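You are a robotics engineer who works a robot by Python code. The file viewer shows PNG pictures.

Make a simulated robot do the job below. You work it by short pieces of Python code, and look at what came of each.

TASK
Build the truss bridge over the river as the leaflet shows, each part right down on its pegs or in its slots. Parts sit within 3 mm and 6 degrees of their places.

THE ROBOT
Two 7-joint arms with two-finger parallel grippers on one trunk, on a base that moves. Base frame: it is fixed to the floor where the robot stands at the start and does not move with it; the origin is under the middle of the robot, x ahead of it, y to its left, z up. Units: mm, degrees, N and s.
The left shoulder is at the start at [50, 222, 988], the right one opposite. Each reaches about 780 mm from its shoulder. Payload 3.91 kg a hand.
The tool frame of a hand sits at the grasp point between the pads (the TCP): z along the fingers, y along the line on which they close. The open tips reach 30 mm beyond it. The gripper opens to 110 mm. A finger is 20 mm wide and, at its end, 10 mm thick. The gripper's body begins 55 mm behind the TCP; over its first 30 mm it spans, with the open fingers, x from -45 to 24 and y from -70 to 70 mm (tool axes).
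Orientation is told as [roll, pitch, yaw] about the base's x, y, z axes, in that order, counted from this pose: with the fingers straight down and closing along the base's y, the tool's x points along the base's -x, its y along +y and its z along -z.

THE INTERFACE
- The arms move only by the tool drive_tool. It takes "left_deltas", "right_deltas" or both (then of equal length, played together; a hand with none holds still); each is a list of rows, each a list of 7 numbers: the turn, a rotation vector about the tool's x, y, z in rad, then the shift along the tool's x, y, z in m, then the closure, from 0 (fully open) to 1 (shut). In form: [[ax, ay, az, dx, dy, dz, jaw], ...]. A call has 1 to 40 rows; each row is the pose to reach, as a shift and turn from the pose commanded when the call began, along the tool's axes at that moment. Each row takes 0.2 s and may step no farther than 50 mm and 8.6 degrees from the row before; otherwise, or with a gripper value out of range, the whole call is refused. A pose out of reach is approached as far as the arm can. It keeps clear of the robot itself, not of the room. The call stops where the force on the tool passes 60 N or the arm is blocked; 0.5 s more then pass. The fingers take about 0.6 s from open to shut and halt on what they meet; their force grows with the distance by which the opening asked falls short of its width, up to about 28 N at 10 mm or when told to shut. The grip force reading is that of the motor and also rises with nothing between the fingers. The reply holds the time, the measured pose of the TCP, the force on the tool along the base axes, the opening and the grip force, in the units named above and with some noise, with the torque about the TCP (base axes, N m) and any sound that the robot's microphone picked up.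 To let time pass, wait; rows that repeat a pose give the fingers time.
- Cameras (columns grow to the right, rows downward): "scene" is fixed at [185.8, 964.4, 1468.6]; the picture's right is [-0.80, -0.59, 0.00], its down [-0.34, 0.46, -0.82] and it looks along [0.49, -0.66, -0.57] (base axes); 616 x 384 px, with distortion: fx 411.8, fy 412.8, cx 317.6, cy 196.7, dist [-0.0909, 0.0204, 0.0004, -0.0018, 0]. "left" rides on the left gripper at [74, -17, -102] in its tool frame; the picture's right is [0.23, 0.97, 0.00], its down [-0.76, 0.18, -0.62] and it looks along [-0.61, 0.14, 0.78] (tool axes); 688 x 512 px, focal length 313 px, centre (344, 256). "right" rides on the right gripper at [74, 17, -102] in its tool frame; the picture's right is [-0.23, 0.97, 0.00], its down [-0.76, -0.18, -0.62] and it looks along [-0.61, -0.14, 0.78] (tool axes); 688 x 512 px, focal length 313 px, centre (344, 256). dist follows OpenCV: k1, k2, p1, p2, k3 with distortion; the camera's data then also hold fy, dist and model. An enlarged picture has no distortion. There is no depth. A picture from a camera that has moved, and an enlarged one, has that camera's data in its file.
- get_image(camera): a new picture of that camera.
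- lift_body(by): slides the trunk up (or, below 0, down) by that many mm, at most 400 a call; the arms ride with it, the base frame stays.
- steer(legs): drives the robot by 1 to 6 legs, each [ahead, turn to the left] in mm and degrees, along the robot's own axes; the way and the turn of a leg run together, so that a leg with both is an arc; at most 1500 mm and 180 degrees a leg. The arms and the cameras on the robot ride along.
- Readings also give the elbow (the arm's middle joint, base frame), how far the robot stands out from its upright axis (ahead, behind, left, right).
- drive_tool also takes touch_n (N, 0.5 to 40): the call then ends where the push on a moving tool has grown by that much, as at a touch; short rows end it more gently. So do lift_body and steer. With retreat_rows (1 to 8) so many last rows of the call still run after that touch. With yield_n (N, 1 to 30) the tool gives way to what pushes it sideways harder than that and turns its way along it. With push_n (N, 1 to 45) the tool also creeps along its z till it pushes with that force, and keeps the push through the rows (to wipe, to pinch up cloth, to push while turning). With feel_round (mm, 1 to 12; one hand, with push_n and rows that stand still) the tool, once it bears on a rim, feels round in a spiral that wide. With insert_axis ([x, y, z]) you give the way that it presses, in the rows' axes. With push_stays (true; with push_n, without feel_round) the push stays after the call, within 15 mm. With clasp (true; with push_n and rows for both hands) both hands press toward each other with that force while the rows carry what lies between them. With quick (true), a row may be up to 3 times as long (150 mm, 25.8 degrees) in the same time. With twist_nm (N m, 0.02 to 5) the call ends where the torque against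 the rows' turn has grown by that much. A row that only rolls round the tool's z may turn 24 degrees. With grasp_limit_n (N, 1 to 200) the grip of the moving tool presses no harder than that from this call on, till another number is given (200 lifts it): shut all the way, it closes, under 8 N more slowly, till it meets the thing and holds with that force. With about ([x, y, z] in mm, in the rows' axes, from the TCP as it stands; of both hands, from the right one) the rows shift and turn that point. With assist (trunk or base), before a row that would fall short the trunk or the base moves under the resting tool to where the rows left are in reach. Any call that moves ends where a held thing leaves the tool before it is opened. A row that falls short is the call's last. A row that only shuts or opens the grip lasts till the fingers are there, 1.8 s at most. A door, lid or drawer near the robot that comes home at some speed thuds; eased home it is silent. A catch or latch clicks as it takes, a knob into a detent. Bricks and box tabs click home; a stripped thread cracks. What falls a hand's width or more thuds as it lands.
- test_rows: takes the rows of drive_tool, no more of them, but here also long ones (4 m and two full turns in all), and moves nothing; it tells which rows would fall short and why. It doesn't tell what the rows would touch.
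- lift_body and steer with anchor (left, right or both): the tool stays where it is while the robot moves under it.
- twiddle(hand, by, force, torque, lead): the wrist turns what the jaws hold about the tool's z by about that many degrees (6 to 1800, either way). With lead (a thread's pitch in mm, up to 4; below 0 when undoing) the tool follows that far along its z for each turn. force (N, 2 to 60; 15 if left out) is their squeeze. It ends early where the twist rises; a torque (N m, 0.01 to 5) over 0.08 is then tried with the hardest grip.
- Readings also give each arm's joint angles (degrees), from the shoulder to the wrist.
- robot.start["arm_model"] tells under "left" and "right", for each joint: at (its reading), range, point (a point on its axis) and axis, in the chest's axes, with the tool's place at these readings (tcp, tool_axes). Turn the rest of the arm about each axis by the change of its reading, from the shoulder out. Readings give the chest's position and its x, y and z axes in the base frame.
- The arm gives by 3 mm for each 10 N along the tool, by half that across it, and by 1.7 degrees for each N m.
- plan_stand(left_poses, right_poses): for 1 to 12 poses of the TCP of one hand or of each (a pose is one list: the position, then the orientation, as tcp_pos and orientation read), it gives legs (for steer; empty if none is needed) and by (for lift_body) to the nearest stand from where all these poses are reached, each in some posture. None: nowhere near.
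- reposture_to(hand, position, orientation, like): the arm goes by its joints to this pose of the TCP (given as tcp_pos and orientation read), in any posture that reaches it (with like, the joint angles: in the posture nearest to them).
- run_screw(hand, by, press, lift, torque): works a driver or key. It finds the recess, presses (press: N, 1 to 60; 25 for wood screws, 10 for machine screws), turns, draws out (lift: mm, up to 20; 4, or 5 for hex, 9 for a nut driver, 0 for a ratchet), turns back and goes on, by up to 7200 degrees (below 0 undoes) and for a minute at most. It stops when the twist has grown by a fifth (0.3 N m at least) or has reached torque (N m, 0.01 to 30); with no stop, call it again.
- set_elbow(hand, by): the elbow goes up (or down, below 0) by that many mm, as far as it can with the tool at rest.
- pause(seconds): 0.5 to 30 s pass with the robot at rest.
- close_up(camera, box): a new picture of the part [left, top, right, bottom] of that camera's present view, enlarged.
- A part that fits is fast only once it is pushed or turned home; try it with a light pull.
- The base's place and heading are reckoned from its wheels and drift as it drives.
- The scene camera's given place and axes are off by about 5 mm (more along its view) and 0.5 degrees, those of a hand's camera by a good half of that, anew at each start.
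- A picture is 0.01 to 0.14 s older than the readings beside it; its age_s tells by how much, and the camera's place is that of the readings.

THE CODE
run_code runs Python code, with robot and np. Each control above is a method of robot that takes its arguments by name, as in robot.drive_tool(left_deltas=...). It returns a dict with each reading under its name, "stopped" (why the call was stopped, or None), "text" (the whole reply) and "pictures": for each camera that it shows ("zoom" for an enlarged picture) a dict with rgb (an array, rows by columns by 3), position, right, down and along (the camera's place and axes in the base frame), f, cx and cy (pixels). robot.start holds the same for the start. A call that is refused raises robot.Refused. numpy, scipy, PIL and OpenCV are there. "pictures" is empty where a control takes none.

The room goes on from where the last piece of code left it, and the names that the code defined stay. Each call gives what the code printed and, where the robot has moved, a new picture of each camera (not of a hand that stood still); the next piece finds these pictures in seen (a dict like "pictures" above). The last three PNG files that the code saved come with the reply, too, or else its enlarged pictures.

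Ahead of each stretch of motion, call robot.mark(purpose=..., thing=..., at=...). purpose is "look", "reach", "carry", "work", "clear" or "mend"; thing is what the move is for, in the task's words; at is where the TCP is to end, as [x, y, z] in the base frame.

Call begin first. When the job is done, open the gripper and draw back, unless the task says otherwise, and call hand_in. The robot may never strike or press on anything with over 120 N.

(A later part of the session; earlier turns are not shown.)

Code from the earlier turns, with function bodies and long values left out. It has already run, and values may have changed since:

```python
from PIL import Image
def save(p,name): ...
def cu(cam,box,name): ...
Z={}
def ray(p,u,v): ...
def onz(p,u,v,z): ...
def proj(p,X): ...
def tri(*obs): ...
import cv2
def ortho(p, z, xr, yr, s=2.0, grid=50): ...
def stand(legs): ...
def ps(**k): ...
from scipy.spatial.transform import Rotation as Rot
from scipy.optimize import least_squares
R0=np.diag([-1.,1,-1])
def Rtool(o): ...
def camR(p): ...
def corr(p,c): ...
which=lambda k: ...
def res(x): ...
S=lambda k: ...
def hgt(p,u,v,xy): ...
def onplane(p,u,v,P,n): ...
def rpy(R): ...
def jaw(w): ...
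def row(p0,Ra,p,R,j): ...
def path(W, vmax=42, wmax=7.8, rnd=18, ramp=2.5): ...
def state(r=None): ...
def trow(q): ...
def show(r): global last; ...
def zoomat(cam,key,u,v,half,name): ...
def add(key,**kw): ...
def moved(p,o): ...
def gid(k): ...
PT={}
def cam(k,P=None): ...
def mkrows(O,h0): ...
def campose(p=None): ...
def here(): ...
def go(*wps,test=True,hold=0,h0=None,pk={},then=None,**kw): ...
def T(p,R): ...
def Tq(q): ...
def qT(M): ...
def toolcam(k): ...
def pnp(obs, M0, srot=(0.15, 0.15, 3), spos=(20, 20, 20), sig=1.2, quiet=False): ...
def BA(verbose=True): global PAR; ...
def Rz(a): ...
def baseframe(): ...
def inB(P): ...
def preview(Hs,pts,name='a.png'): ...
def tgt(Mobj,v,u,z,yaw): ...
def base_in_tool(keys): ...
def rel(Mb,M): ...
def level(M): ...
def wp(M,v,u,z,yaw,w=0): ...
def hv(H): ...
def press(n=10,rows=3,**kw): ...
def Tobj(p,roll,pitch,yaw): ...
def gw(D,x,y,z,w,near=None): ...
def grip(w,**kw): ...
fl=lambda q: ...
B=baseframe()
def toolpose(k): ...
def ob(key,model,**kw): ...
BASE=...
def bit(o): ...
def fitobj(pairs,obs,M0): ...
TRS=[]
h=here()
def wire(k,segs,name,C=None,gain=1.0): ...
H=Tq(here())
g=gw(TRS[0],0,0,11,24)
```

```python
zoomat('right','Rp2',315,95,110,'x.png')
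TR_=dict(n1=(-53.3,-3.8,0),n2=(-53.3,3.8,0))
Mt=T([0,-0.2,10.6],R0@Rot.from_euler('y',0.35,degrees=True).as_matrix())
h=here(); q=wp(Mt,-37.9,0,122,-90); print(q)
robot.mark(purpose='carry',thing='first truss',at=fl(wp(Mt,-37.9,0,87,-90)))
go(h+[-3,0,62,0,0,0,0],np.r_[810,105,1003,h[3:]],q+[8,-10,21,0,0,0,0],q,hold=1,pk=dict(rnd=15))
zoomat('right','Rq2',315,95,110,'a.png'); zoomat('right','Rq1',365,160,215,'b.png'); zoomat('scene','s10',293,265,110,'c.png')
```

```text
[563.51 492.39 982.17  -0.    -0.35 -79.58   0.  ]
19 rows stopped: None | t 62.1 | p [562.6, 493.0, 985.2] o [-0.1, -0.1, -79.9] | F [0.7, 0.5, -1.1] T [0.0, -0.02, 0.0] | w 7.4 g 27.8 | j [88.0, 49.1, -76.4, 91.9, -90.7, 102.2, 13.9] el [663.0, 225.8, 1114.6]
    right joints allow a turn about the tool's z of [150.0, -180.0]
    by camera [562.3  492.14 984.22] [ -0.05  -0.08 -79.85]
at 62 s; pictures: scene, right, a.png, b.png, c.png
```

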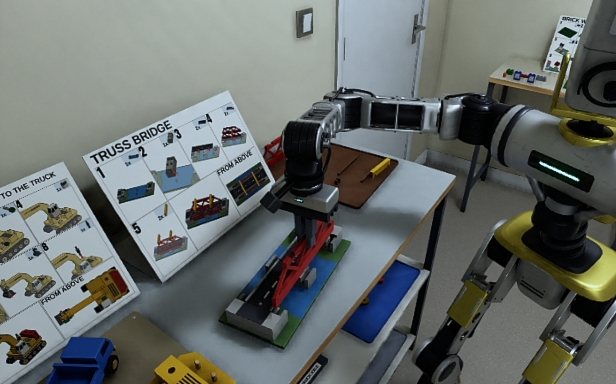

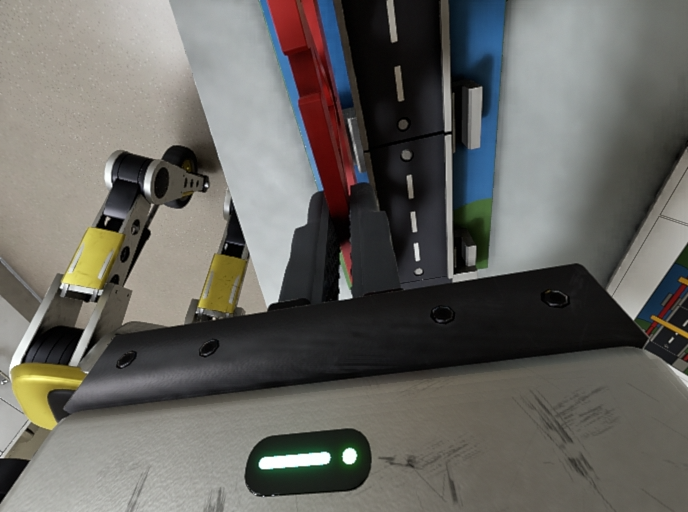

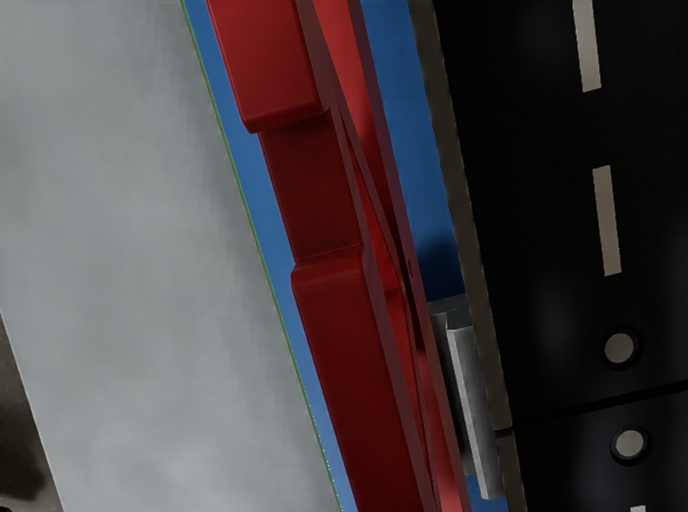

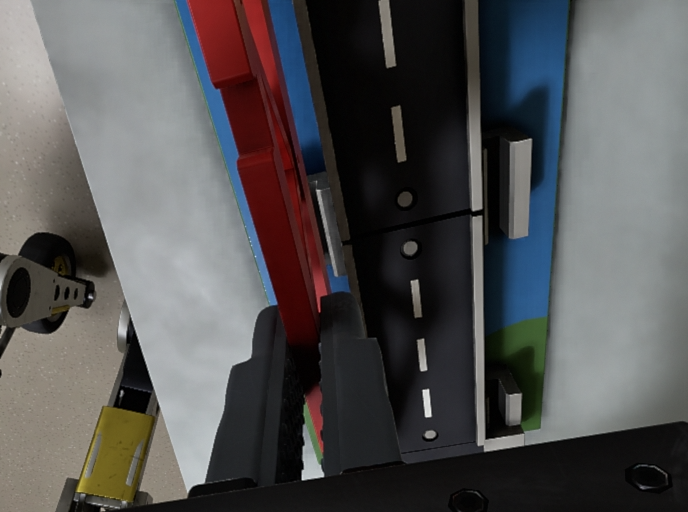

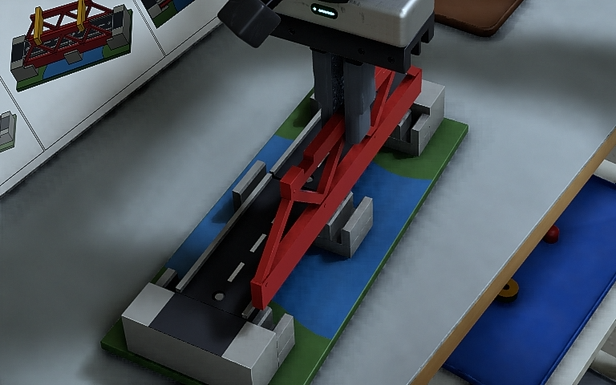

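```python
zoomat('scene','s11',275,303,32,'a.png'); zoomat('scene','s12',327,232,32,'b.png'); zoomat('right','Rq3',420,190,130,'c.png')
```

```text
at 62 s; pictures: a.png, b.png, c.png
```

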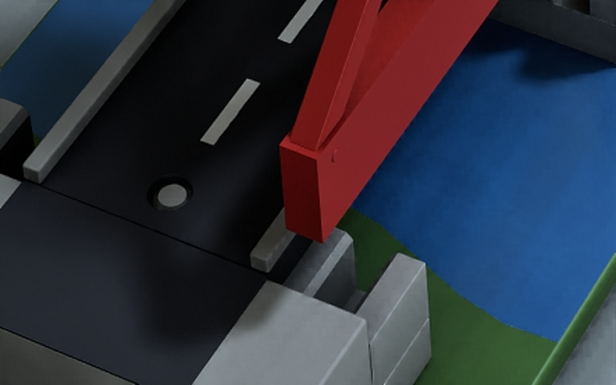

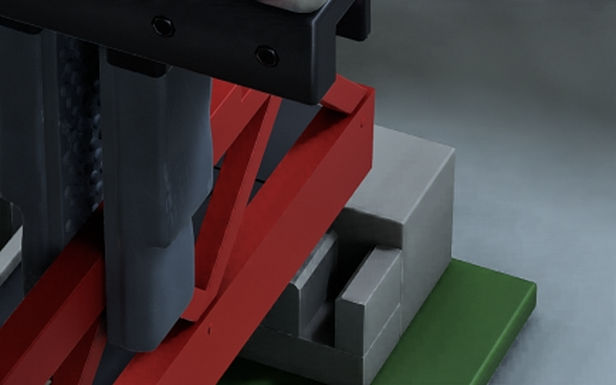

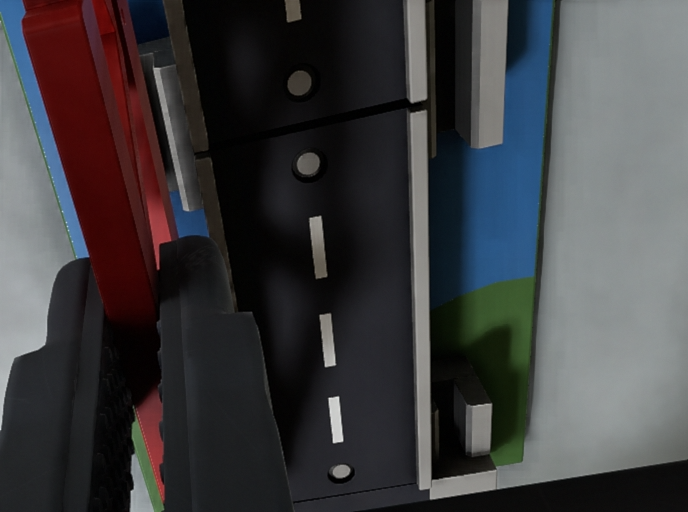

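```python
def dT(x): return T(x[:3],Rot.from_rotvec(np.radians(x[3:6])).as_matrix())
ap=lambda A,P:A[:3,:3]@np.array(P,float)+A[:3,3]
def joint(base_obs,part_obs,Mt0,dims0,dsig,model,sM=(2,.3,1,.2,.4,.2),lines=[]):
    Hb0=np.linalg.inv(B)@Tq(here()); keys={o[0] for o in base_obs+part_obs+lines}
    C={k:(toolcam(k) if which(k)=='R' else cam(k)) for k in keys}
    def pr(k,Pb,Hb,x):
        if which(k)=='R': return proj(C[k],ap(np.linalg.inv(Hb),Pb))
        return proj(C[k],ap(B@dT(x[12:18]),Pb))
    def res(x):
        Hb=Hb0@dT(x[:6]); A=Hb@Mt0@dT(x[6:12]); m=model(*(dims0+x[18:])); r=[]
        for k,uv,P in base_obs: r.append((pr(k,P,Hb,x)-uv)/1.3)
        for k,uv,n in part_obs: r.append((pr(k,ap(A,m[n]),Hb,x)-uv)/1.5)
        for k,uv,(n1,n2) in lines:
            a=pr(k,ap(A,m[n1]),Hb,x); b=pr(k,ap(A,m[n2]),Hb,x); e=(b-a)/np.linalg.norm(b-a); d=np.array(uv)-a; r.append([(e[0]*d[1]-e[1]*d[0])/1.3])
        r+=[x[:6]/[1,1,1,.12,.12,.15],x[6:12]/sM,x[12:18]/[1,1,1,.1,.1,.1],x[18:]/dsig]
        return np.concatenate(r)
    s=least_squares(res,np.zeros(18+len(dims0)),loss='soft_l1',f_scale=2); x=s.x
    Hb=Hb0@dT(x[:6]); M=Mt0@dT(x[6:12]); cov=np.linalg.inv(s.jac.T@s.jac)
    f=lambda x:rel(np.eye(4),Hb0@dT(x[:6])@Mt0@dT(x[6:12])); J=np.array([(f(x+1e-4*e)-f(x))/1e-4 for e in np.eye(len(x))]).T
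    print('res',s.fun.round(1)); print('part in base',f(x),'sd',np.sqrt(np.diag(J@cov@J.T)),'\nin hand',x[6:12],'dims',dims0+x[18:],'tool',qT(B@Hb))
    return B@Hb,M
def truss(L,t,hc,H,n1,n2):
    return dict(CbN=(-L,-t,-H),CbF=(-L,t,-H),CtN=(-L,-t,hc-H),CtF=(-L,t,hc-H),AbN=(L,-t,-H),AtN=(L,-t,hc-H),AbF=(L,t,-H),AtF=(L,t,hc-H),
      iN=(-n1,-t,0),iF=(-n1,t,0),oN=(-n2,-t,0),oF=(-n2,t,0),mN=(0,-t,0),mF=(0,t,0),mbF=(0,t,-H),qbF=(-60,t,-H))
def on(key,**kw): return [(key,uv,n) for n,uv in kw.items()]
TD=np.array([124.5,3.8,23,75,53.3,68.3]); TS=np.array([.5,.15,.6,.5,.5,.6])
Hv,Mt2=joint(ob('Rq3',BASE,ppC=(299,84),ppA=(308,163.5),pegA=(341.5,470.5),PfA=(503,143),AfF=(491,404))+ob('Rq1',BASE,PfC=(531,138))
  +ob('s11',BASE,pegC=(173,194),c2=(366,321),c5=(267,281),CnF=(425,263),c7=(22,180))+ob('s12',BASE,a1=(455,148),a2=(402,224),AnF=(363,305)),
  on('Rq2',oN=(246,121),oF=(321,101),iN=(291,276),iF=(363,259))+on('s11',CbN=(322,244),CbF=(287,229),CtN=(318,154),CtF=(280,144))+on('s12',AtN=(374,88),AbN=(371,169)),
  Mt,TD,TS,truss,lines=[('Rq2',(358,511),('iN','mN')),('Rq2',(206,0),('iN','mN')),('Rq3',(89,257),('iN','mN')),('Rq2',(360,0),('qbF','mbF')),('Rq2',(470,511),('qbF','mbF'))])
```

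```text
res [-0.2 -0.8 -0.1  0.3  0.2  1.  -1.6  0.4 -0.  -0.2 -0.3  0.4 -0.7  1.8 -0.3 -1.   0.4 -1.3 -1.   1.1  0.6  0.3 -1.1 -1.1  0.4 -0.5 -0.1  0.7 -1.4  0.6  0.3
 -0.6 -0.8  0.6 -1.1 -0.1  0.9 -0.5  0.3 -0.  -0.8  1.7  0.2 -1.1  0.7  0.1  0.8  0.2  1.   1.3  1.2 -0.7  1.   1.   0.1 -0.2  0.5 -0.4 -0.4  0.1  0.7  2.
  1.8  0.7  0.   0.4 -0.1  0.   0.5 -0.1  0.1  0.2  0.6  0.7 -0.2 -0.2 -1.8]
part in base [-38.63   1.19 126.72   0.21   0.48 -90.24] sd [0.28 0.44 0.67 0.18 0.18 0.1 ] 
in hand [0.17 0.21 2.03 0.35 0.27 0.  ] dims [124.59   3.89  23.4   74.91  53.21  67.23] tool [562.37 493.53 984.86  -0.14  -0.14 -79.82]
at 62 s; pictures: none, as the robot has not moved
```

```python
BASE.update(dA4=(0.3,63.5-8.8,35.2),dA5=(0.3,63.5-21.1,35.2),dA6=(0.3,63.5-38.75,35.2))
Mb=bit(ob('Rq3',BASE,ppC=(299,84),ppA=(308,163.5),pegA=(341.5,470.5),PfA=(503,143),AfF=(491,404))+ob('Rq1',BASE,PfC=(531,138))+ob('Rq2',BASE,dA4=(592,90),dA5=(601,167),dA6=(613,274)))
print(rel(Mb,Mt),rel(Mb,Mt2),qT(B@np.linalg.inv(Mb)))
def crop(k,box,s=4,gain=1.5):
    im=np.clip(255*(Z[k]['rgb']/255.)**(1/gain),0,255).astype(np.uint8)[box[1]:box[3],box[0]:box[2]]
    im=cv2.resize(im,None,fx=s,fy=s,interpolation=cv2.INTER_CUBIC)
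    for u in range(-(-box[0]//20)*20,box[2],20):
        cv2.putText(im,str(u),(int((u-box[0]+.5)*s)-12,12),0,.4,(255,255,0),1)
        for v in range(-(-box[1]//20)*20,box[3],20): cv2.circle(im,(int((u-box[0]+.5)*s),int((v-box[1]+.5)*s)),1,(0,255,0),-1)
    for v in range(-(-box[1]//20)*20,box[3],20): cv2.putText(im,str(v),(0,int((v-box[1]+.5)*s)+4),0,.4,(255,255,0),1)
    return im
Image.fromarray(np.hstack([crop('Rp2',(225,80,400,300)),crop('Rq2',(225,80,400,300))])).save('a.png')
C=toolcam('Rq2')
for uv in [(246,121),(252,134),(296,263),(291,276),(358,511),(206,0)]: print(uv,onplane(C,*uv,np.array([0,-4.0,0]),np.array([0,1.,0])),onz(C,*uv,10))
```

```text
pnp dx [ 0.23 -1.24 -0.65  0.04 -0.03  0.01] sd [0.17 0.23 0.59 0.14 0.15 0.1 ] res px [ 0.4 -0.3  0.5  0.8  1.1  0.9 -2.   0.8  0.4 -0.7 -0.5  1.   0.2 -1.9  0.2  1.6 -0.2 -1.1]
[-39.08   1.76 125.21  -0.11   0.22 -90.3 ] [-38.87   1.58 127.24   0.24   0.49 -90.3 ] [562.06 493.87 985.38  -0.11  -0.13 -79.88]
(246, 121) [66.97 -4.    9.74] [66.95 -4.05 10.  ]
(252, 134) [65.75 -4.   10.88] [65.8  -3.84 10.  ]
(296, 263) [53.03 -4.   14.56] [53.8  -3.19 10.  ]
(291, 276) [52.82 -4.    9.45] [52.72 -4.1  10.  ]
(358, 511) [26.27 -4.    8.13] [25.49 -4.35 10.  ]
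(206, 0) [76.55 -4.    7.61] [76.63 -4.45 10.  ]
at 62 s; pictures: a.png
```

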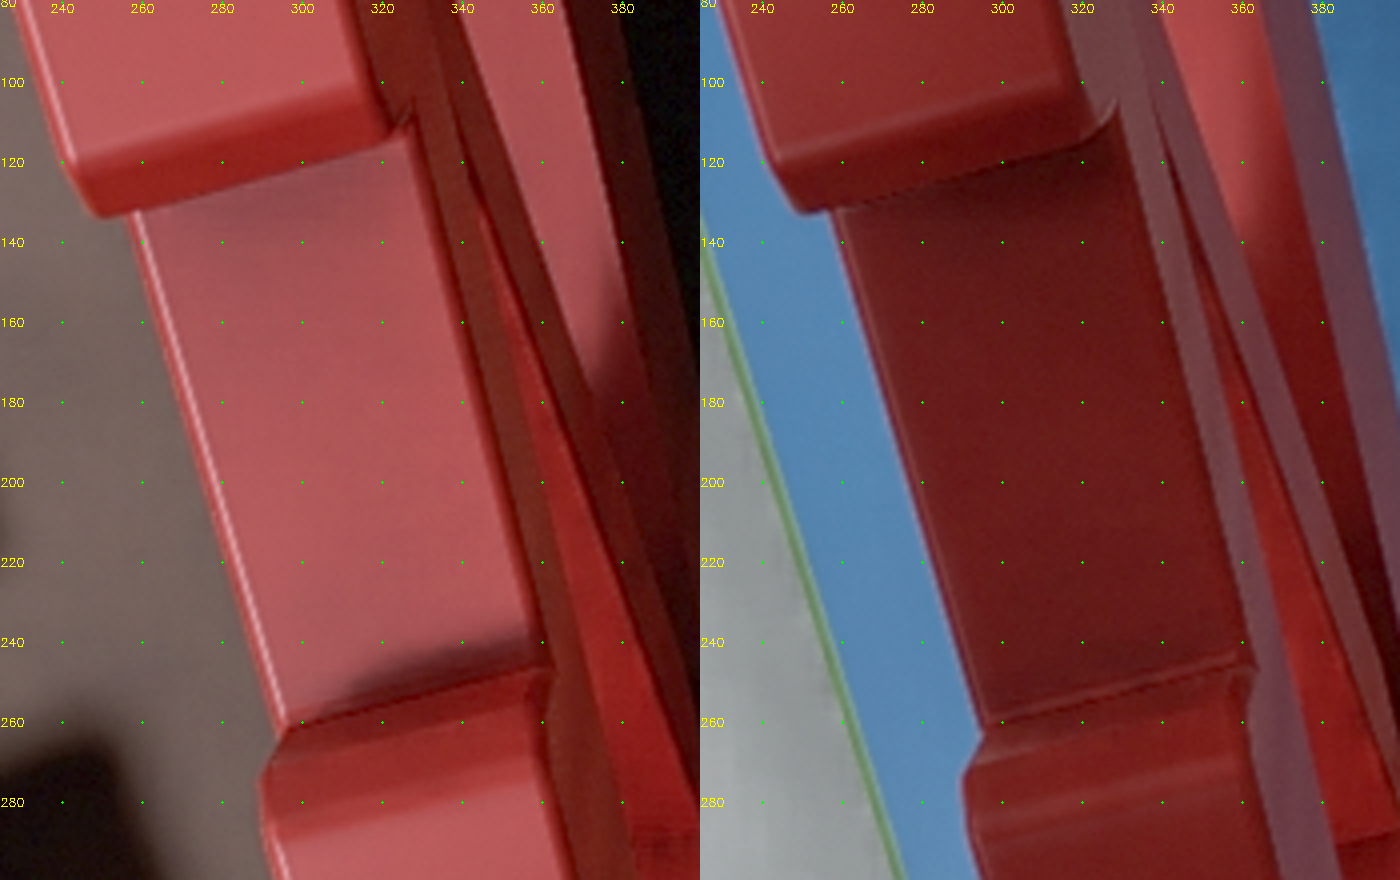

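```python
TD=np.array([124.5,3.85,23.3,75,52.3,68.0]); TS=np.array([.5,.15,.6,.5,.4,.4])
Hv,Mt2=joint(ob('Rq3',BASE,ppC=(299,84),ppA=(308,163.5),pegA=(341.5,470.5),PfA=(503,143),AfF=(491,404))+ob('Rq1',BASE,PfC=(531,138))+ob('Rq2',BASE,dA4=(592,90),dA6=(613,274))
  +ob('s11',BASE,pegC=(173,194),c2=(366,321),c5=(267,281),CnF=(425,263),c7=(22,180))+ob('s12',BASE,a1=(455,148),a2=(402,224),AnF=(363,305)),
  on('Rq2',oN=(241,122),oF=(315,99),iN=(291,290),iF=(360,272))+on('s11',CbN=(322,244),CbF=(287,229),CtN=(318,154),CtF=(280,144))+on('s12',AtN=(374,88),AbN=(371,169)),
  Mt,TD,TS,truss,lines=[('Rq2',(358,511),('iN','mN')),('Rq2',(206,0),('iN','mN')),('Rq3',(89,257),('iN','mN')),('Rq2',(360,0),('qbF','mbF')),('Rq2',(470,511),('qbF','mbF'))])
A=np.linalg.inv(B)@Hv@Mt2
print('bottom ends',ap(A,(-124.5,0,-75)),ap(A,(124.5,0,-75)))
print(wp(Mt2,-37.8,0.1,120,-90),hv(Hv))
print('slot C near',[inB(onplane(cam(k),u,v,(B@[0,103.8,0,1])[:3],B[:3,1])) for k,u,v in [('Rd2',486,357),('Rd2',503,381),('Rd2',319,111),('Rd2',291,69),('Re2',311,101),('Re2',273,52)]])
```

```text
res [ 0.2  0.   0.2  0.8  0.6  0.8 -1.8  0.9  0.  -0.4 -0.5  1.  -0.  -0.9 -0.4 -0.5 -0.7  1.7 -0.3 -1.   0.4 -1.3 -1.   1.1  0.6  0.3 -0.9 -1.1  0.5 -0.4 -0.
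  0.8  0.1 -0.9  0.9  0.3  0.4 -0.4  0.3  0.1  0.4 -0.5  0.4  0.1 -0.9  1.5  0.7 -1.1  0.6 -0.   0.4  0.2 -0.  -0.7  0.4 -1.4  0.9  1.4 -0.1 -0.8  0.4 -0.4
 -0.1  0.2 -0.2  1.8  3.   0.8  0.4  0.4 -0.1  0.1  0.5 -0.1  0.1  0.3 -0.5  0.3 -0.  -0.2 -0.9]
part in base [-39.07   1.39 127.07   0.48   0.53 -90.21] sd [0.24 0.34 0.6  0.2  0.17 0.09] 
in hand [ 0.45 -0.07  1.76  0.61  0.31  0.08] dims [124.64   3.78  23.48  75.    52.24  67.66] tool [562.13 493.97 985.48  -0.13  -0.13 -79.87]
bottom ends [-37.98 126.57  53.23] [ -38.89 -122.42   50.93]
[563.67 493.03 978.41  -0.61  -0.66 -79.65   0.  ] [562.13 493.97 985.48  -0.13  -0.13 -79.87   0.  ]
slot C near [array([-33.31, 103.8 ,  11.98]), array([-41.87, 103.8 ,  11.79]), array([ 33.36, 103.8 ,  11.73]), array([ 42.09, 103.8 ,  11.57]), array([ 33.73, 103.8 ,  11.98]), array([ 42.28, 103.8 ,  12.01])]
at 62 s; pictures: none, as the robot has not moved
```

```python
Mbot=Mt2@dT([0,0,-75,-0.4,-0.15,0])
q=wp(Mbot,-37.7,0.15,10.5,-90); print(q)
robot.mark(purpose='carry',thing='first truss',at=fl(q))
r=go(wp(Mbot,-37.7,0.15,43,-90),q,h0=hv(Hv),pk=dict(vmax=4.5,rnd=1,ramp=1.5),hold=1,touch_n=4)
```

```text
[563.22 492.78 943.91  -0.21  -0.51 -79.66   0.  ]
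12 rows stopped: stopped in row 12 (right hand): the force on the tool changed by as much as was asked; the commanded pose now lies on the row's line, as far along as the tool got | t 65.1 | p [565.5, 490.6, 944.3] o [-0.4, -0.5, -79.4] | F [-0.1, 0.2, 0.7] T [0.13, -0.01, -0.06] | w 7.4 g 28.0 | j [83.7, 49.8, -77.8, 92.6, -93.2, 97.9, 13.0] el [661.1, 223.3, 1100.7]
    right joints allow a turn about the tool's z of [160.0, -180.0]
    stopped in row 12 (right hand) the force on the tool changed by as much as was asked; the commanded pose now lies on the row's line, as far along as the tool got
    by camera [563.64 489.94 946.75] [ -0.37  -0.41 -79.55]
at 65 s; pictures: scene, right
```

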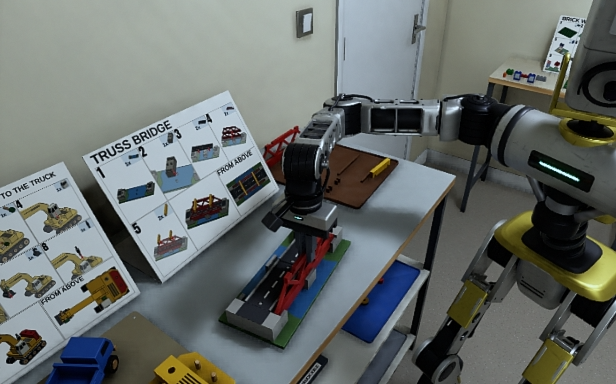

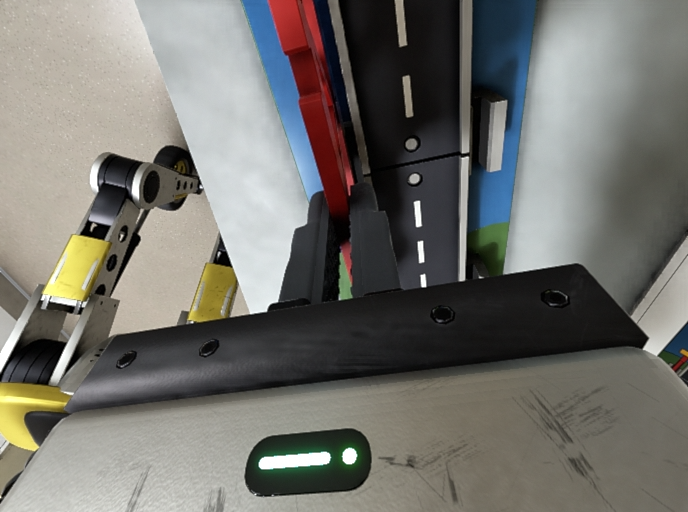

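```python
robot.mark(purpose='work',thing='first truss (press it down in its slots)',at=[564.3,490.5,945])
press(9)
zoomat('scene','s13',275,303,32,'a.png'); zoomat('scene','s14',327,238,32,'b.png'); zoomat('scene','s15',302,272,32,'c.png')
```

```text
stopped: None | t 66.0 | p [565.3, 490.6, 944.2] o [-0.3, -0.4, -79.3] | F [0.4, -1.5, 8.2] T [-0.01, -0.02, -0.03] | w 7.4 g 28.1 | j [83.7, 49.7, -77.9, 92.5, -93.4, 97.9, 13.0] el [661.7, 224.3, 1098.7]
    left_mean force [-0.38, 0.04, 0.33]
    right_mean force [0.36, -0.89, 6.3]
    right joints allow a turn about the tool's z of [160.0, -180.0]
    by camera [563.4  490.5  945.77] [ -0.25  -0.46 -79.52]
at 66 s; pictures: scene, a.png, b.png, c.png
```

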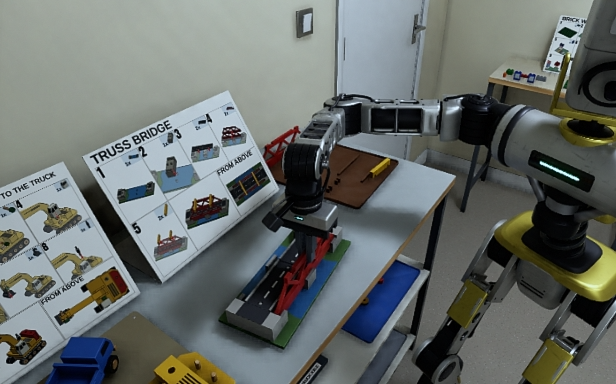

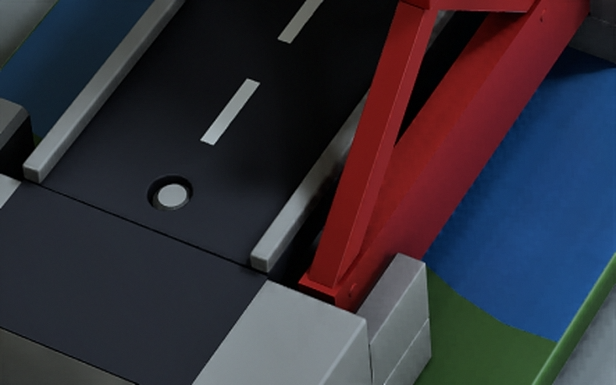

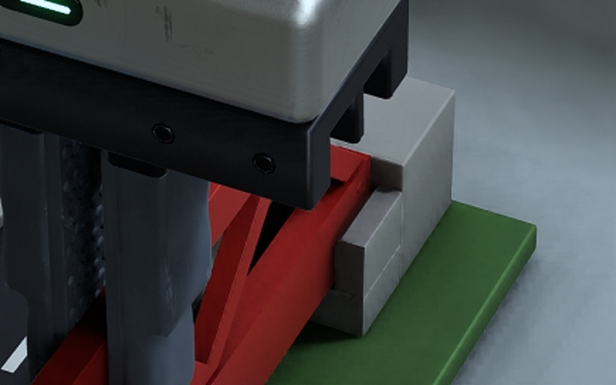

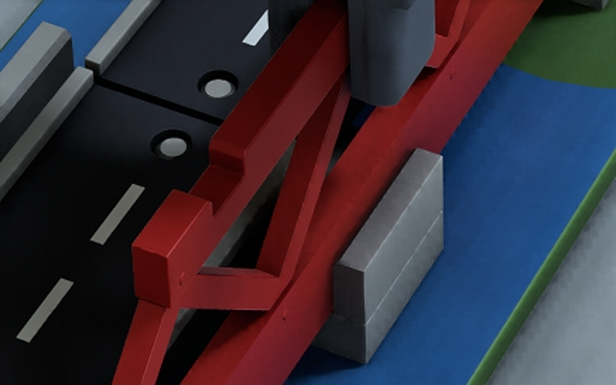

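```python
h=here()
robot.mark(purpose='clear',thing='first truss',at=[float(h[0]),float(h[1]),1005])
grip(24)
h=here()
robot.mark(purpose='reach',thing='second truss',at=fl(gw(TRS[1],0,0,11,24)))
go((h[0],h[1],1008,h[5],24),gw(TRS[1],0,-5,72,24),gw(TRS[1],0,0,45,24),hold=1,pk=dict(rnd=14))
zoomat('right','Rr1',335,160,215,'a.png'); zoomat('scene','s16',288,146,42,'b.png')
```

```text
stopped: None | t 67.0 | p [565.7, 492.1, 943.2] o [-0.6, -0.5, -79.6] | F [-0.1, 0.0, 0.1] T [-0.01, 0.0, 0.03] | w 23.5 g 0.1 | j [83.6, 49.7, -77.8, 92.3, -93.2, 97.9, 12.8] el [661.8, 220.9, 1097.4]
    left_mean force [0.02, -0.09, 0.27]
    right_mean force [-0.63, -0.17, 0.48]
    right joints allow a turn about the tool's z of [160.0, -180.0]
19 rows stopped: None | t 71.4 | p [955.7, 100.8, 958.7] o [0.2, -0.1, -85.7] | F [-0.2, 0.4, -0.5] T [-0.01, -0.03, -0.03] | w 23.5 g 0.0 | j [82.2, 90.2, -72.3, 39.9, -97.7, 96.2, -73.6] el [679.3, 16.8, 1118.4]
    right joints allow a turn about the tool's z of [240.0, -90.0]
    by camera [955.53  99.99 960.77] [  0.29  -0.04 -85.79]
at 71 s; pictures: scene, right, a.png, b.png
```

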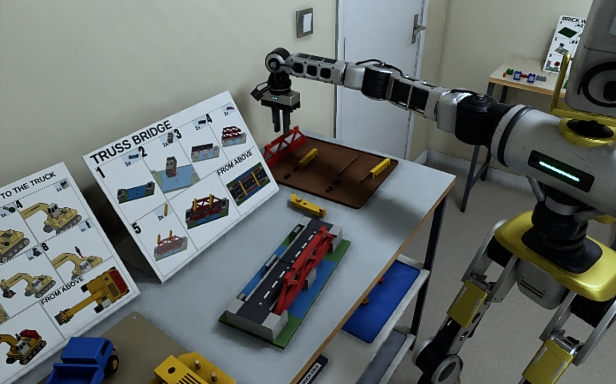

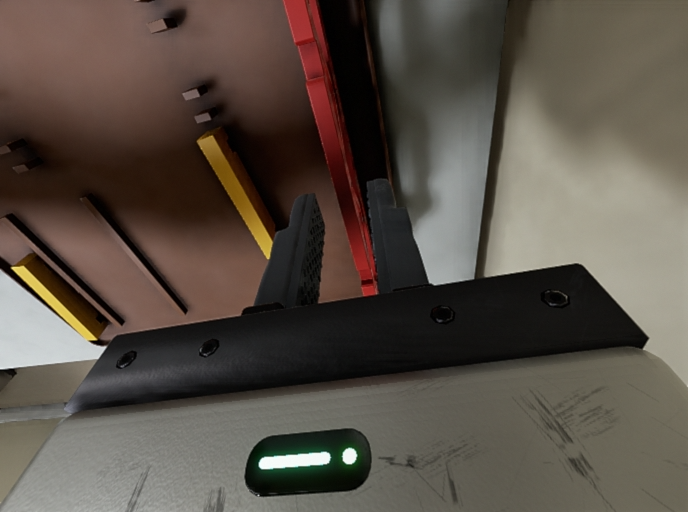

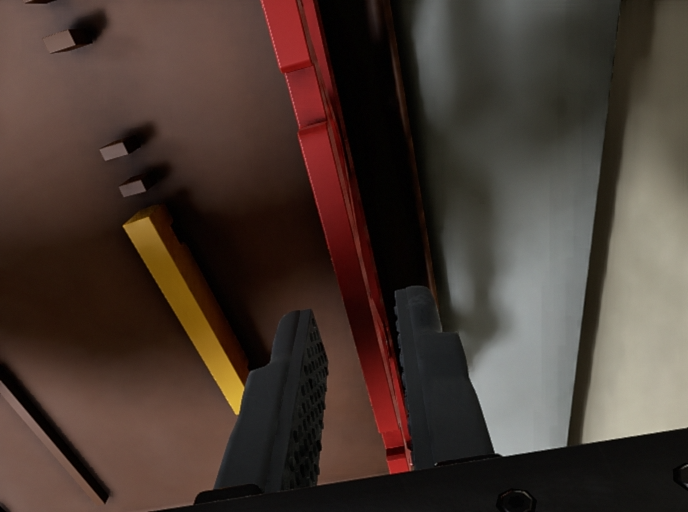

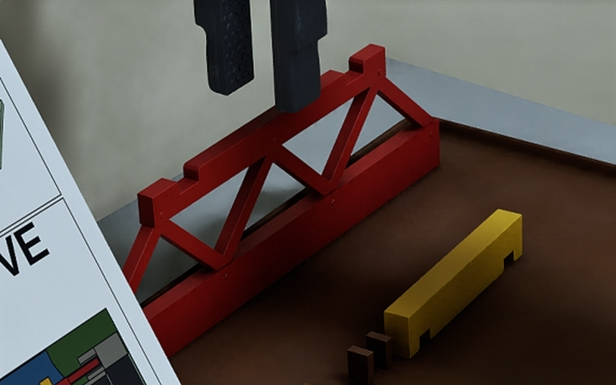

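```python
def wcam(k,H):
    C=toolcam(k); Cw=dict(C); Cw['position']=ap(H,C['position'])
    for a_ in('right','down','along'): Cw[a_]=H[:3,:3]@C[a_]
    return Cw
H=Tq(here()); Q=[]
for k,u,v in [('Rr1',298,133),('Rr1',326,127),('Rr1',279,68),('Rr1',309,60),('Rr1',385,447),('Rr1',403,445)]:
    Q.append(ap(np.linalg.inv(TRS[1]),onz(wcam(k,H),u,v,917.1))); print(Q[-1])
Q=np.array(Q); yn=Q[:4,1].mean(); yf=Q[4:,1].mean(); dy=(yn*53+yf*61)/114; dyaw=np.degrees((yf-yn)/114); print(dy,dyaw)
if abs(dy)<2 and abs(dyaw)<1:
    g=gw(TRS[1]@T([0.4,dy,0],Rz(dyaw)),0,0,11,24)
    robot.mark(purpose='reach',thing='second truss',at=fl(g))
    go(g,hold=1,then=0,pk=dict(vmax=12,ramp=1.5))
    zoomat('right','Rs2',315,95,110,'a.png')
```

```text
[-52.36  -4.25  -0.01]
[-52.11   3.17  -0.01]
[-66.74  -4.68  -0.01]
[-66.69   2.84  -0.01]
[60.99 -2.74 -0.01]
[61.47  4.39 -0.01]
0.1009689457403452 0.7814001408553669
7 rows stopped: None | t 73.2 | p [956.9, 101.5, 927.9] o [0.0, 0.2, -85.4] | F [0.5, -0.3, -0.1] T [0.01, -0.02, -0.02] | w 7.4 g 27.3 | j [76.8, 90.8, -77.0, 40.2, -89.6, 89.9, -73.7] el [680.0, 15.4, 1119.9]
    left_mean force [0.02, -0.22, 0.16]
    right_mean force [-0.1, -0.43, 0.1]
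    right joints allow a turn about the tool's z of [240.0, -90.0]
    by camera [955.1  100.17 928.3 ] [  0.04   0.23 -85.52]
at 73 s; pictures: scene, right, a.png
```

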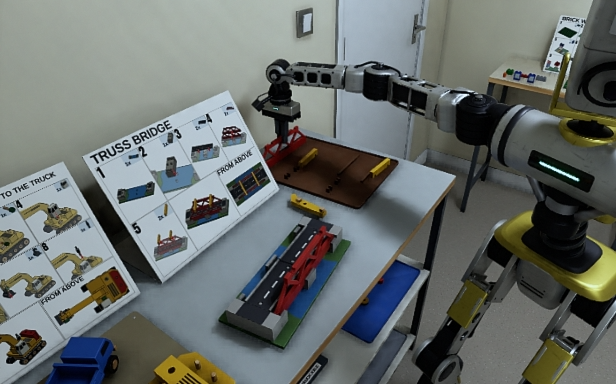

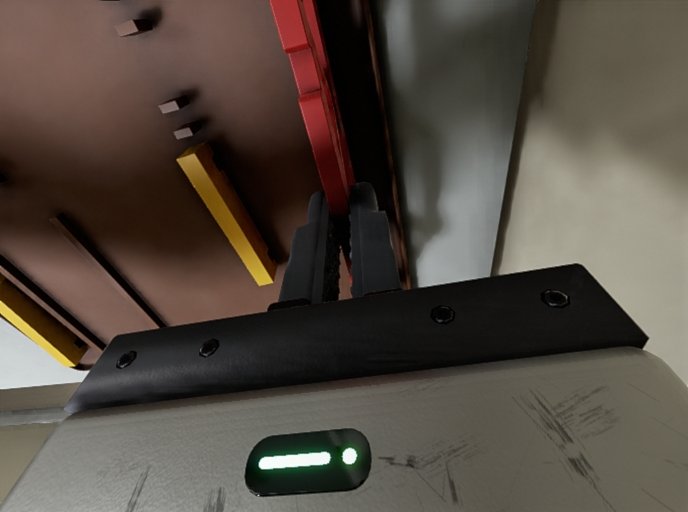

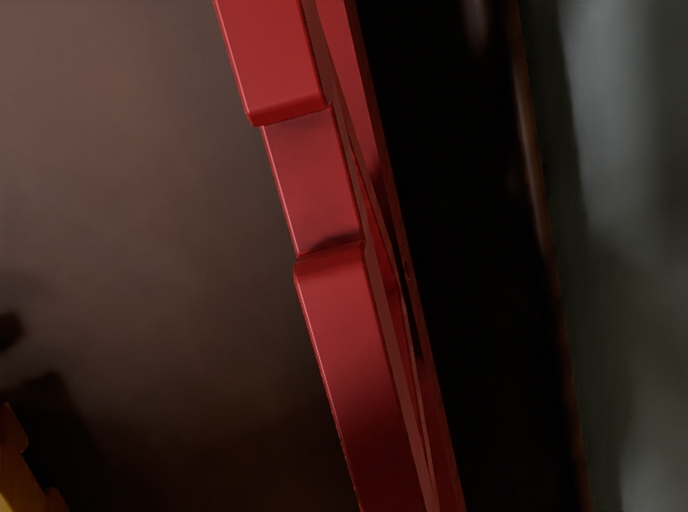

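```python
Mt=T([0.2,-0.1,10.0],R0@Rot.from_euler('xy',[0.1,-0.2],degrees=True).as_matrix())
h=here(); q=wp(Mt,37.8,0,120,-90); print(q)
robot.mark(purpose='carry',thing='second truss',at=fl(wp(Mt,37.8,0,87,-90)))
go(h+[-4,0,60,0,0,0,0],np.r_[820,114,1000,h[3:]],q+[8,-12,22,0,0,0,0],q,hold=1,pk=dict(rnd=15))
zoomat('right','Rt2',315,95,110,'a.png'); zoomat('right','Rt1',300,155,205,'b.png'); zoomat('scene','s17',250,290,32,'c.png')
```

```text
[637.94 505.77 979.57  -0.1    0.2  -79.58   0.  ]
19 rows stopped: None | t 77.2 | p [638.2, 507.1, 979.7] o [-0.2, 0.2, -79.7] | F [-0.2, -0.5, -0.3] T [0.02, 0.04, -0.01] | w 7.4 g 28.3 | j [86.8, 49.6, -74.8, 77.7, -94.6, 101.9, -1.5] el [664.2, 223.0, 1113.2]
    right joints allow a turn about the tool's z of [170.0, -170.0]
    by camera [636.66 507.36 979.34] [ -0.23   0.26 -79.64]
at 77 s; pictures: scene, right, a.png, b.png, c.png
```

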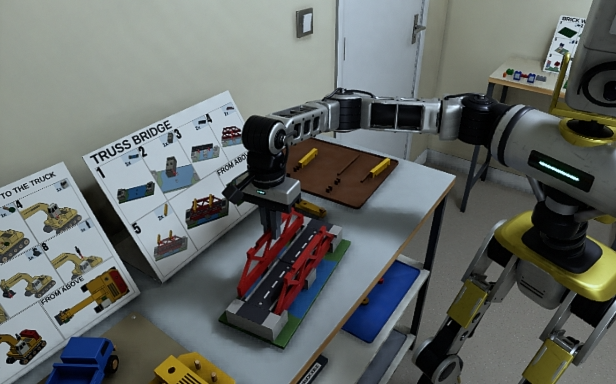

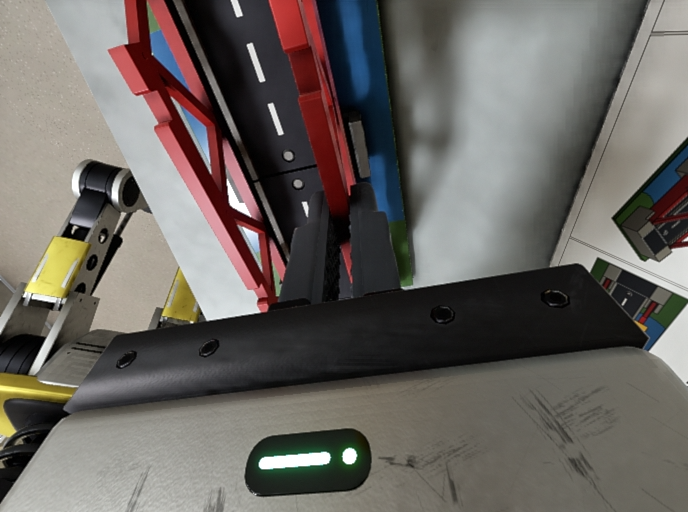

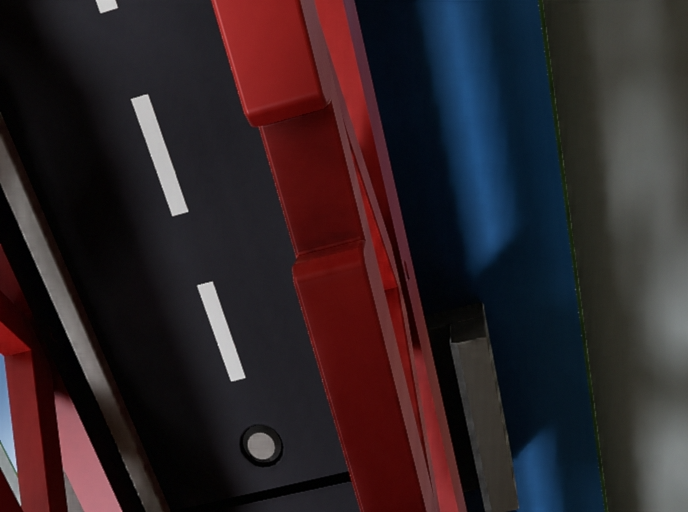

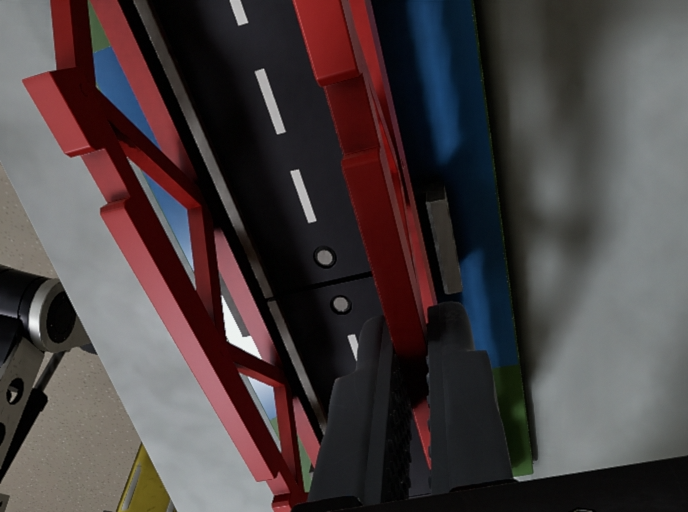

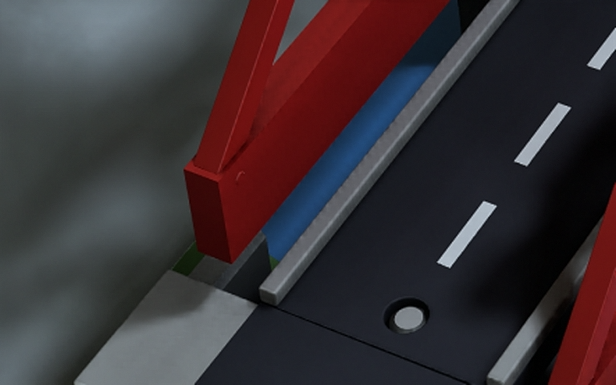

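```python
zoomat('scene','s18',312,226,32,'a.png')
Image.fromarray(crop('Rt2',(225,80,400,300))).save('b.png')
zoomat('right','Rt3',335,185,100,'c.png')
```

```text
at 77 s; pictures: a.png, b.png, c.png
```

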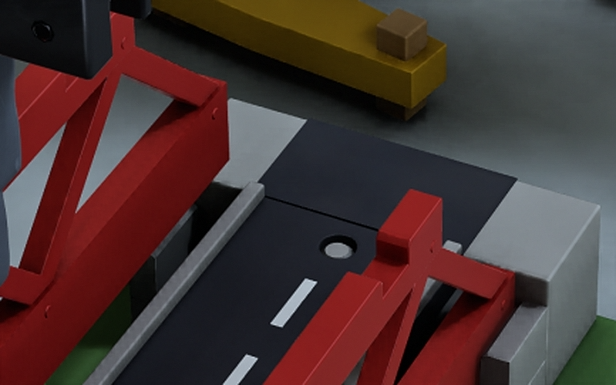

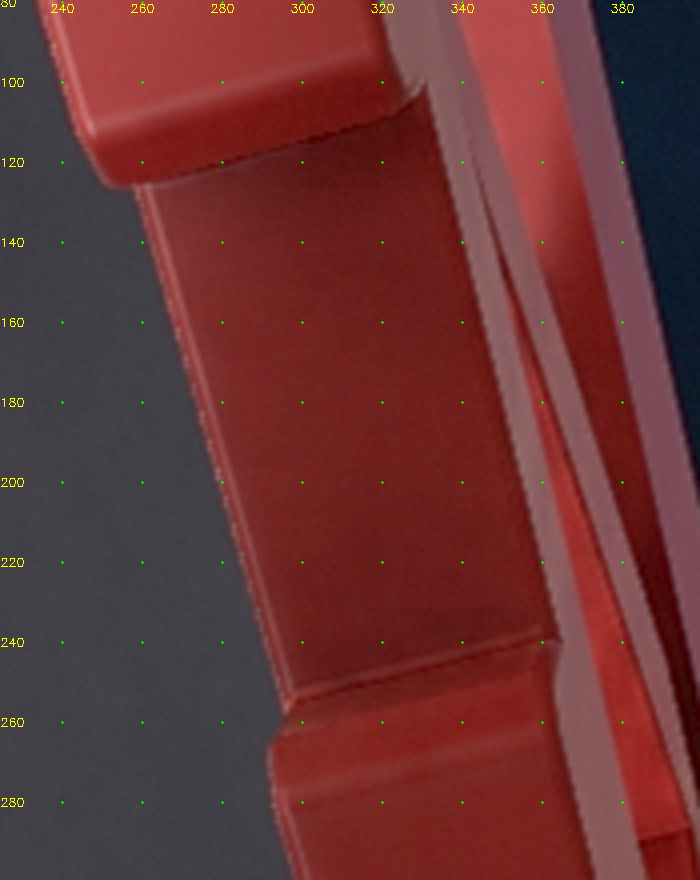

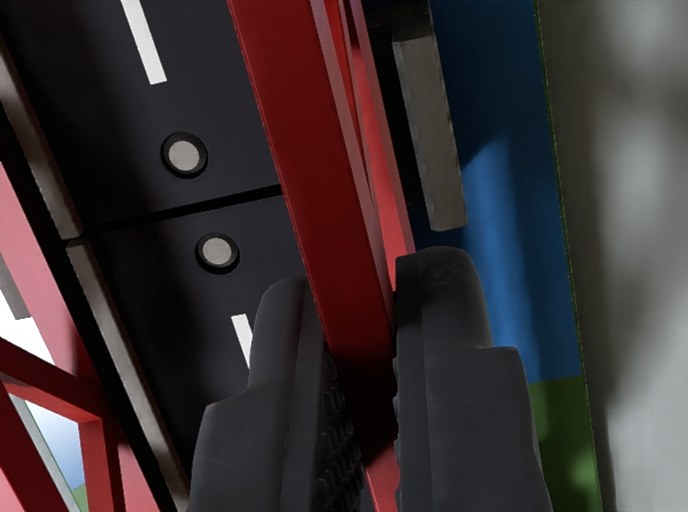

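```python
BASE.update(dA2=(0.3,63.5+21.1,35.2),dA3=(0.3,63.5+8.8,35.2),c9=(49.1,125.6,34.8))
TD=np.array([124.6,3.8,23.4,75,52.25,67.75]); TS=np.array([.3,.1,.3,.4,.3,.3])
hb=ob('Rt3',BASE,ppC=(183.5,155.5),ppA=(216.5,251.5),PfC=(435,35),PfA=(467,225))+ob('Rt2',BASE,dA2=(109,11),dA3=(139,96.5),dA4=(180.5,214),dA5=(205,283.5),dA6=(238,380))
Mb=bit(hb); print('hand only',rel(Mb,Mt))
Hv,Mt2=joint(hb+ob('s17',BASE,pegC=(408.5,318),c7=(258,303),c9=(170,270))+ob('s18',BASE,pegA=(338.5,249),a1=(600,206),a2=(548,281),a4=(517,178),a6=(306,119)),
  on('Rt2',oN=(245,113),oF=(319,91),iN=(294,281),iF=(363,263))+on('s17',CbN=(231,264),CbF=(198,251),CtN=(219,176),CtF=(184,166))+on('s18',AtN=(227,81),AbN=(229,160)),
  Mt,TD,TS,truss,lines=[('Rt2',(362,511),('iN','mN')),('Rt2',(212,0),('iN','mN')),('Rt3',(305,277),('iN','mN')),('Rt2',(355,0),('qbF','mbF')),('Rt2',(466,511),('qbF','mbF'))])
A=np.linalg.inv(B)@Hv@Mt2
print('bottom ends',ap(A,(-124.5,0,-75)),ap(A,(124.5,0,-75)))
```

```text
pnp dx [ 1.18 -0.99 -0.24  0.04 -0.01  0.15] sd [0.17 0.14 0.44 0.15 0.15 0.11] res px [ 1.2  1.2  1.5  0.8 -4.2  0.8  0.1  0.5  0.1 -2.5  1.2  1.3 -0.4 -1.6  0.3  1.1  0.1 -1.4]
hand only [ 36.4    2.52 120.18  -0.13  -0.02 -90.23]
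res [ 0.6  0.7  0.8  0.5 -3.5  0.7 -0.3  0.5  0.1 -2.1  0.9  0.7 -0.4 -1.5  0.1  0.6 -0.1 -1.2  0.3  0.7  1.2  0.  -0.5 -0.8 -1.   1.3 -0.5 -1.5  0.1 -0.  -0.1
  0.6  1.2 -0.5 -0.3 -0.3  0.3  0.4 -0.3 -0.1 -0.4  0.4 -0.  -0.5  0.3 -0.4 -1.1  1.6  0.2 -0.3 -0.1 -0.3  0.3  0.3 -1.  -0.2  2.2 -0.2  0.9  0.9 -1.1 -0.3
  0.1  0.1  0.6  0.2 -0.6  0.  -0.8 -0.3 -0.3  0.2  0.   0.3  0.4 -0.  -0.2 -0.5  0.2  0.4 -0.1  0.2  0.1]
part in base [ 36.32   2.07 120.24  -0.3   -0.08 -90.24] sd [0.22 0.25 0.44 0.17 0.13 0.09] 
in hand [ 0.36 -0.17  0.01 -0.17 -0.12 -0.06] dims [124.46   3.82  23.53  74.95  52.31  67.79] tool [636.23 507.92 979.81  -0.23   0.24 -79.76]
bottom ends [ 36.45 126.47  45.08] [  35.4  -122.53   45.41]
at 77 s; pictures: none, as the robot has not moved
```

```python
Mbot=Mt2@dT([0,0,-75,0.1,0,0])
q=wp(Mbot,37.6,0.5,10.5,-90); print(q)
robot.mark(purpose='carry',thing='second truss',at=fl(q))
r=go(wp(Mbot,37.6,0.5,41,-90),q,h0=hv(Hv),pk=dict(vmax=4.5,rnd=1,ramp=1.5),hold=1,touch_n=4)
```

```text
[637.87 506.62 945.06  -0.03   0.32 -79.52   0.  ]
11 rows stopped: None | t 79.6 | p [639.9, 505.0, 946.3] o [-0.2, 0.2, -79.6] | F [-0.6, 0.9, 2.1] T [-0.05, 0.01, 0.03] | w 7.4 g 27.8 | j [83.1, 50.7, -75.6, 78.8, -95.9, 97.8, -1.9] el [664.6, 220.0, 1098.4]
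    right joints allow a turn about the tool's z of [170.0, -170.0]
    by camera [638.37 504.17 946.96] [ -0.17   0.3  -79.7 ]
at 80 s; pictures: scene, right
```

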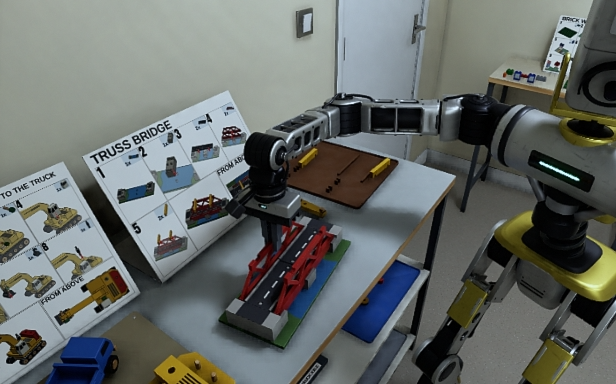

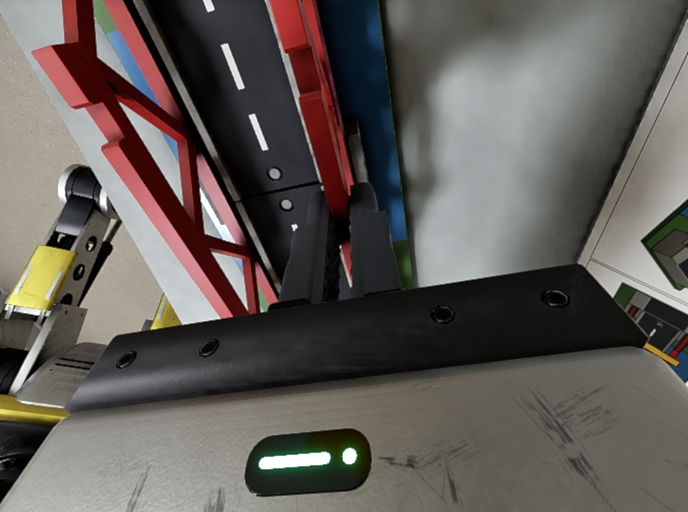

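```python
robot.mark(purpose='work',thing='second truss (press it down in its slots)',at=[639,505,946])
press(9)
zoomat('scene','s19',255,288,32,'a.png'); zoomat('scene','s20',312,228,32,'b.png'); zoomat('scene','s21',345,163,55,'c.png')
BM=[]
for ks in (('bC','bD','bA','bB'),('eA','eB','eC','eD')):
    q=[PT[k] for k in ks]; e=q[2]+q[3]-q[0]-q[1]; BM.append(Tobj(np.mean(q,0),0,0,np.degrees(np.arctan2(e[1],e[0])))); print(gw(BM[-1],0,0,0,30),np.linalg.norm(e)/2,np.linalg.norm(q[0]-q[1]))
P0=PT['bB']; n=BM[0][:3,1]
print([ap(np.linalg.inv(BM[0]),onplane(cam('R1'),u,v,P0,n)) for u,v in [(70,204),(74,217),(108,212),(112,198),(371,157),(380,170),(416,165),(417,149)]])
print('rib',[ap(np.linalg.inv(BM[0]),onz(cam(k),u,v,848.4)) for k,u,v in [('R1',63,301),('R1',66,314),('R1',470,205),('R1',470,220)]])
```

```text
stopped: None | t 80.4 | p [639.7, 505.0, 946.3] o [-0.1, 0.2, -79.7] | F [-0.6, 0.1, 9.8] T [-0.11, -0.05, 0.07] | w 7.4 g 27.9 | j [83.1, 50.7, -75.6, 78.8, -96.0, 97.8, -1.8] el [664.6, 220.0, 1098.4]
    left_mean force [-0.01, -0.34, -0.16]
    right_mean force [0.19, 0.17, 6.02]
    right joints allow a turn about the tool's z of [170.0, -170.0]
    by camera [638.11 504.37 946.15] [ -0.05   0.28 -79.69]
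[665.4   -2.88 862.23   0.     0.   -91.35  30.  ] 101.50760832373851 11.262499999002273
[876.9   74.29 861.69   0.     0.   -81.26  30.  ] 101.97871080665983 11.831170679415171
[array([ 42.9 ,  -5.8 , -19.23]), array([ 42.5 ,  -5.8 , -13.87]), array([ 33.88,  -5.8 , -13.78]), array([ 32.15,  -5.8 , -19.02]), array([-32.76,  -5.8 , -19.32]), array([-33.54,  -5.8 , -13.79]), array([-42.19,  -5.8 , -13.58]), array([-44.1 ,  -5.8 , -19.65])]
rib [array([ 48.49,  22.4 , -13.83]), array([ 48.23,  27.24, -13.83]), array([-55.83,  10.19, -13.83]), array([-56.02,  15.24, -13.83])]
at 80 s; pictures: scene, a.png, b.png, c.png
```

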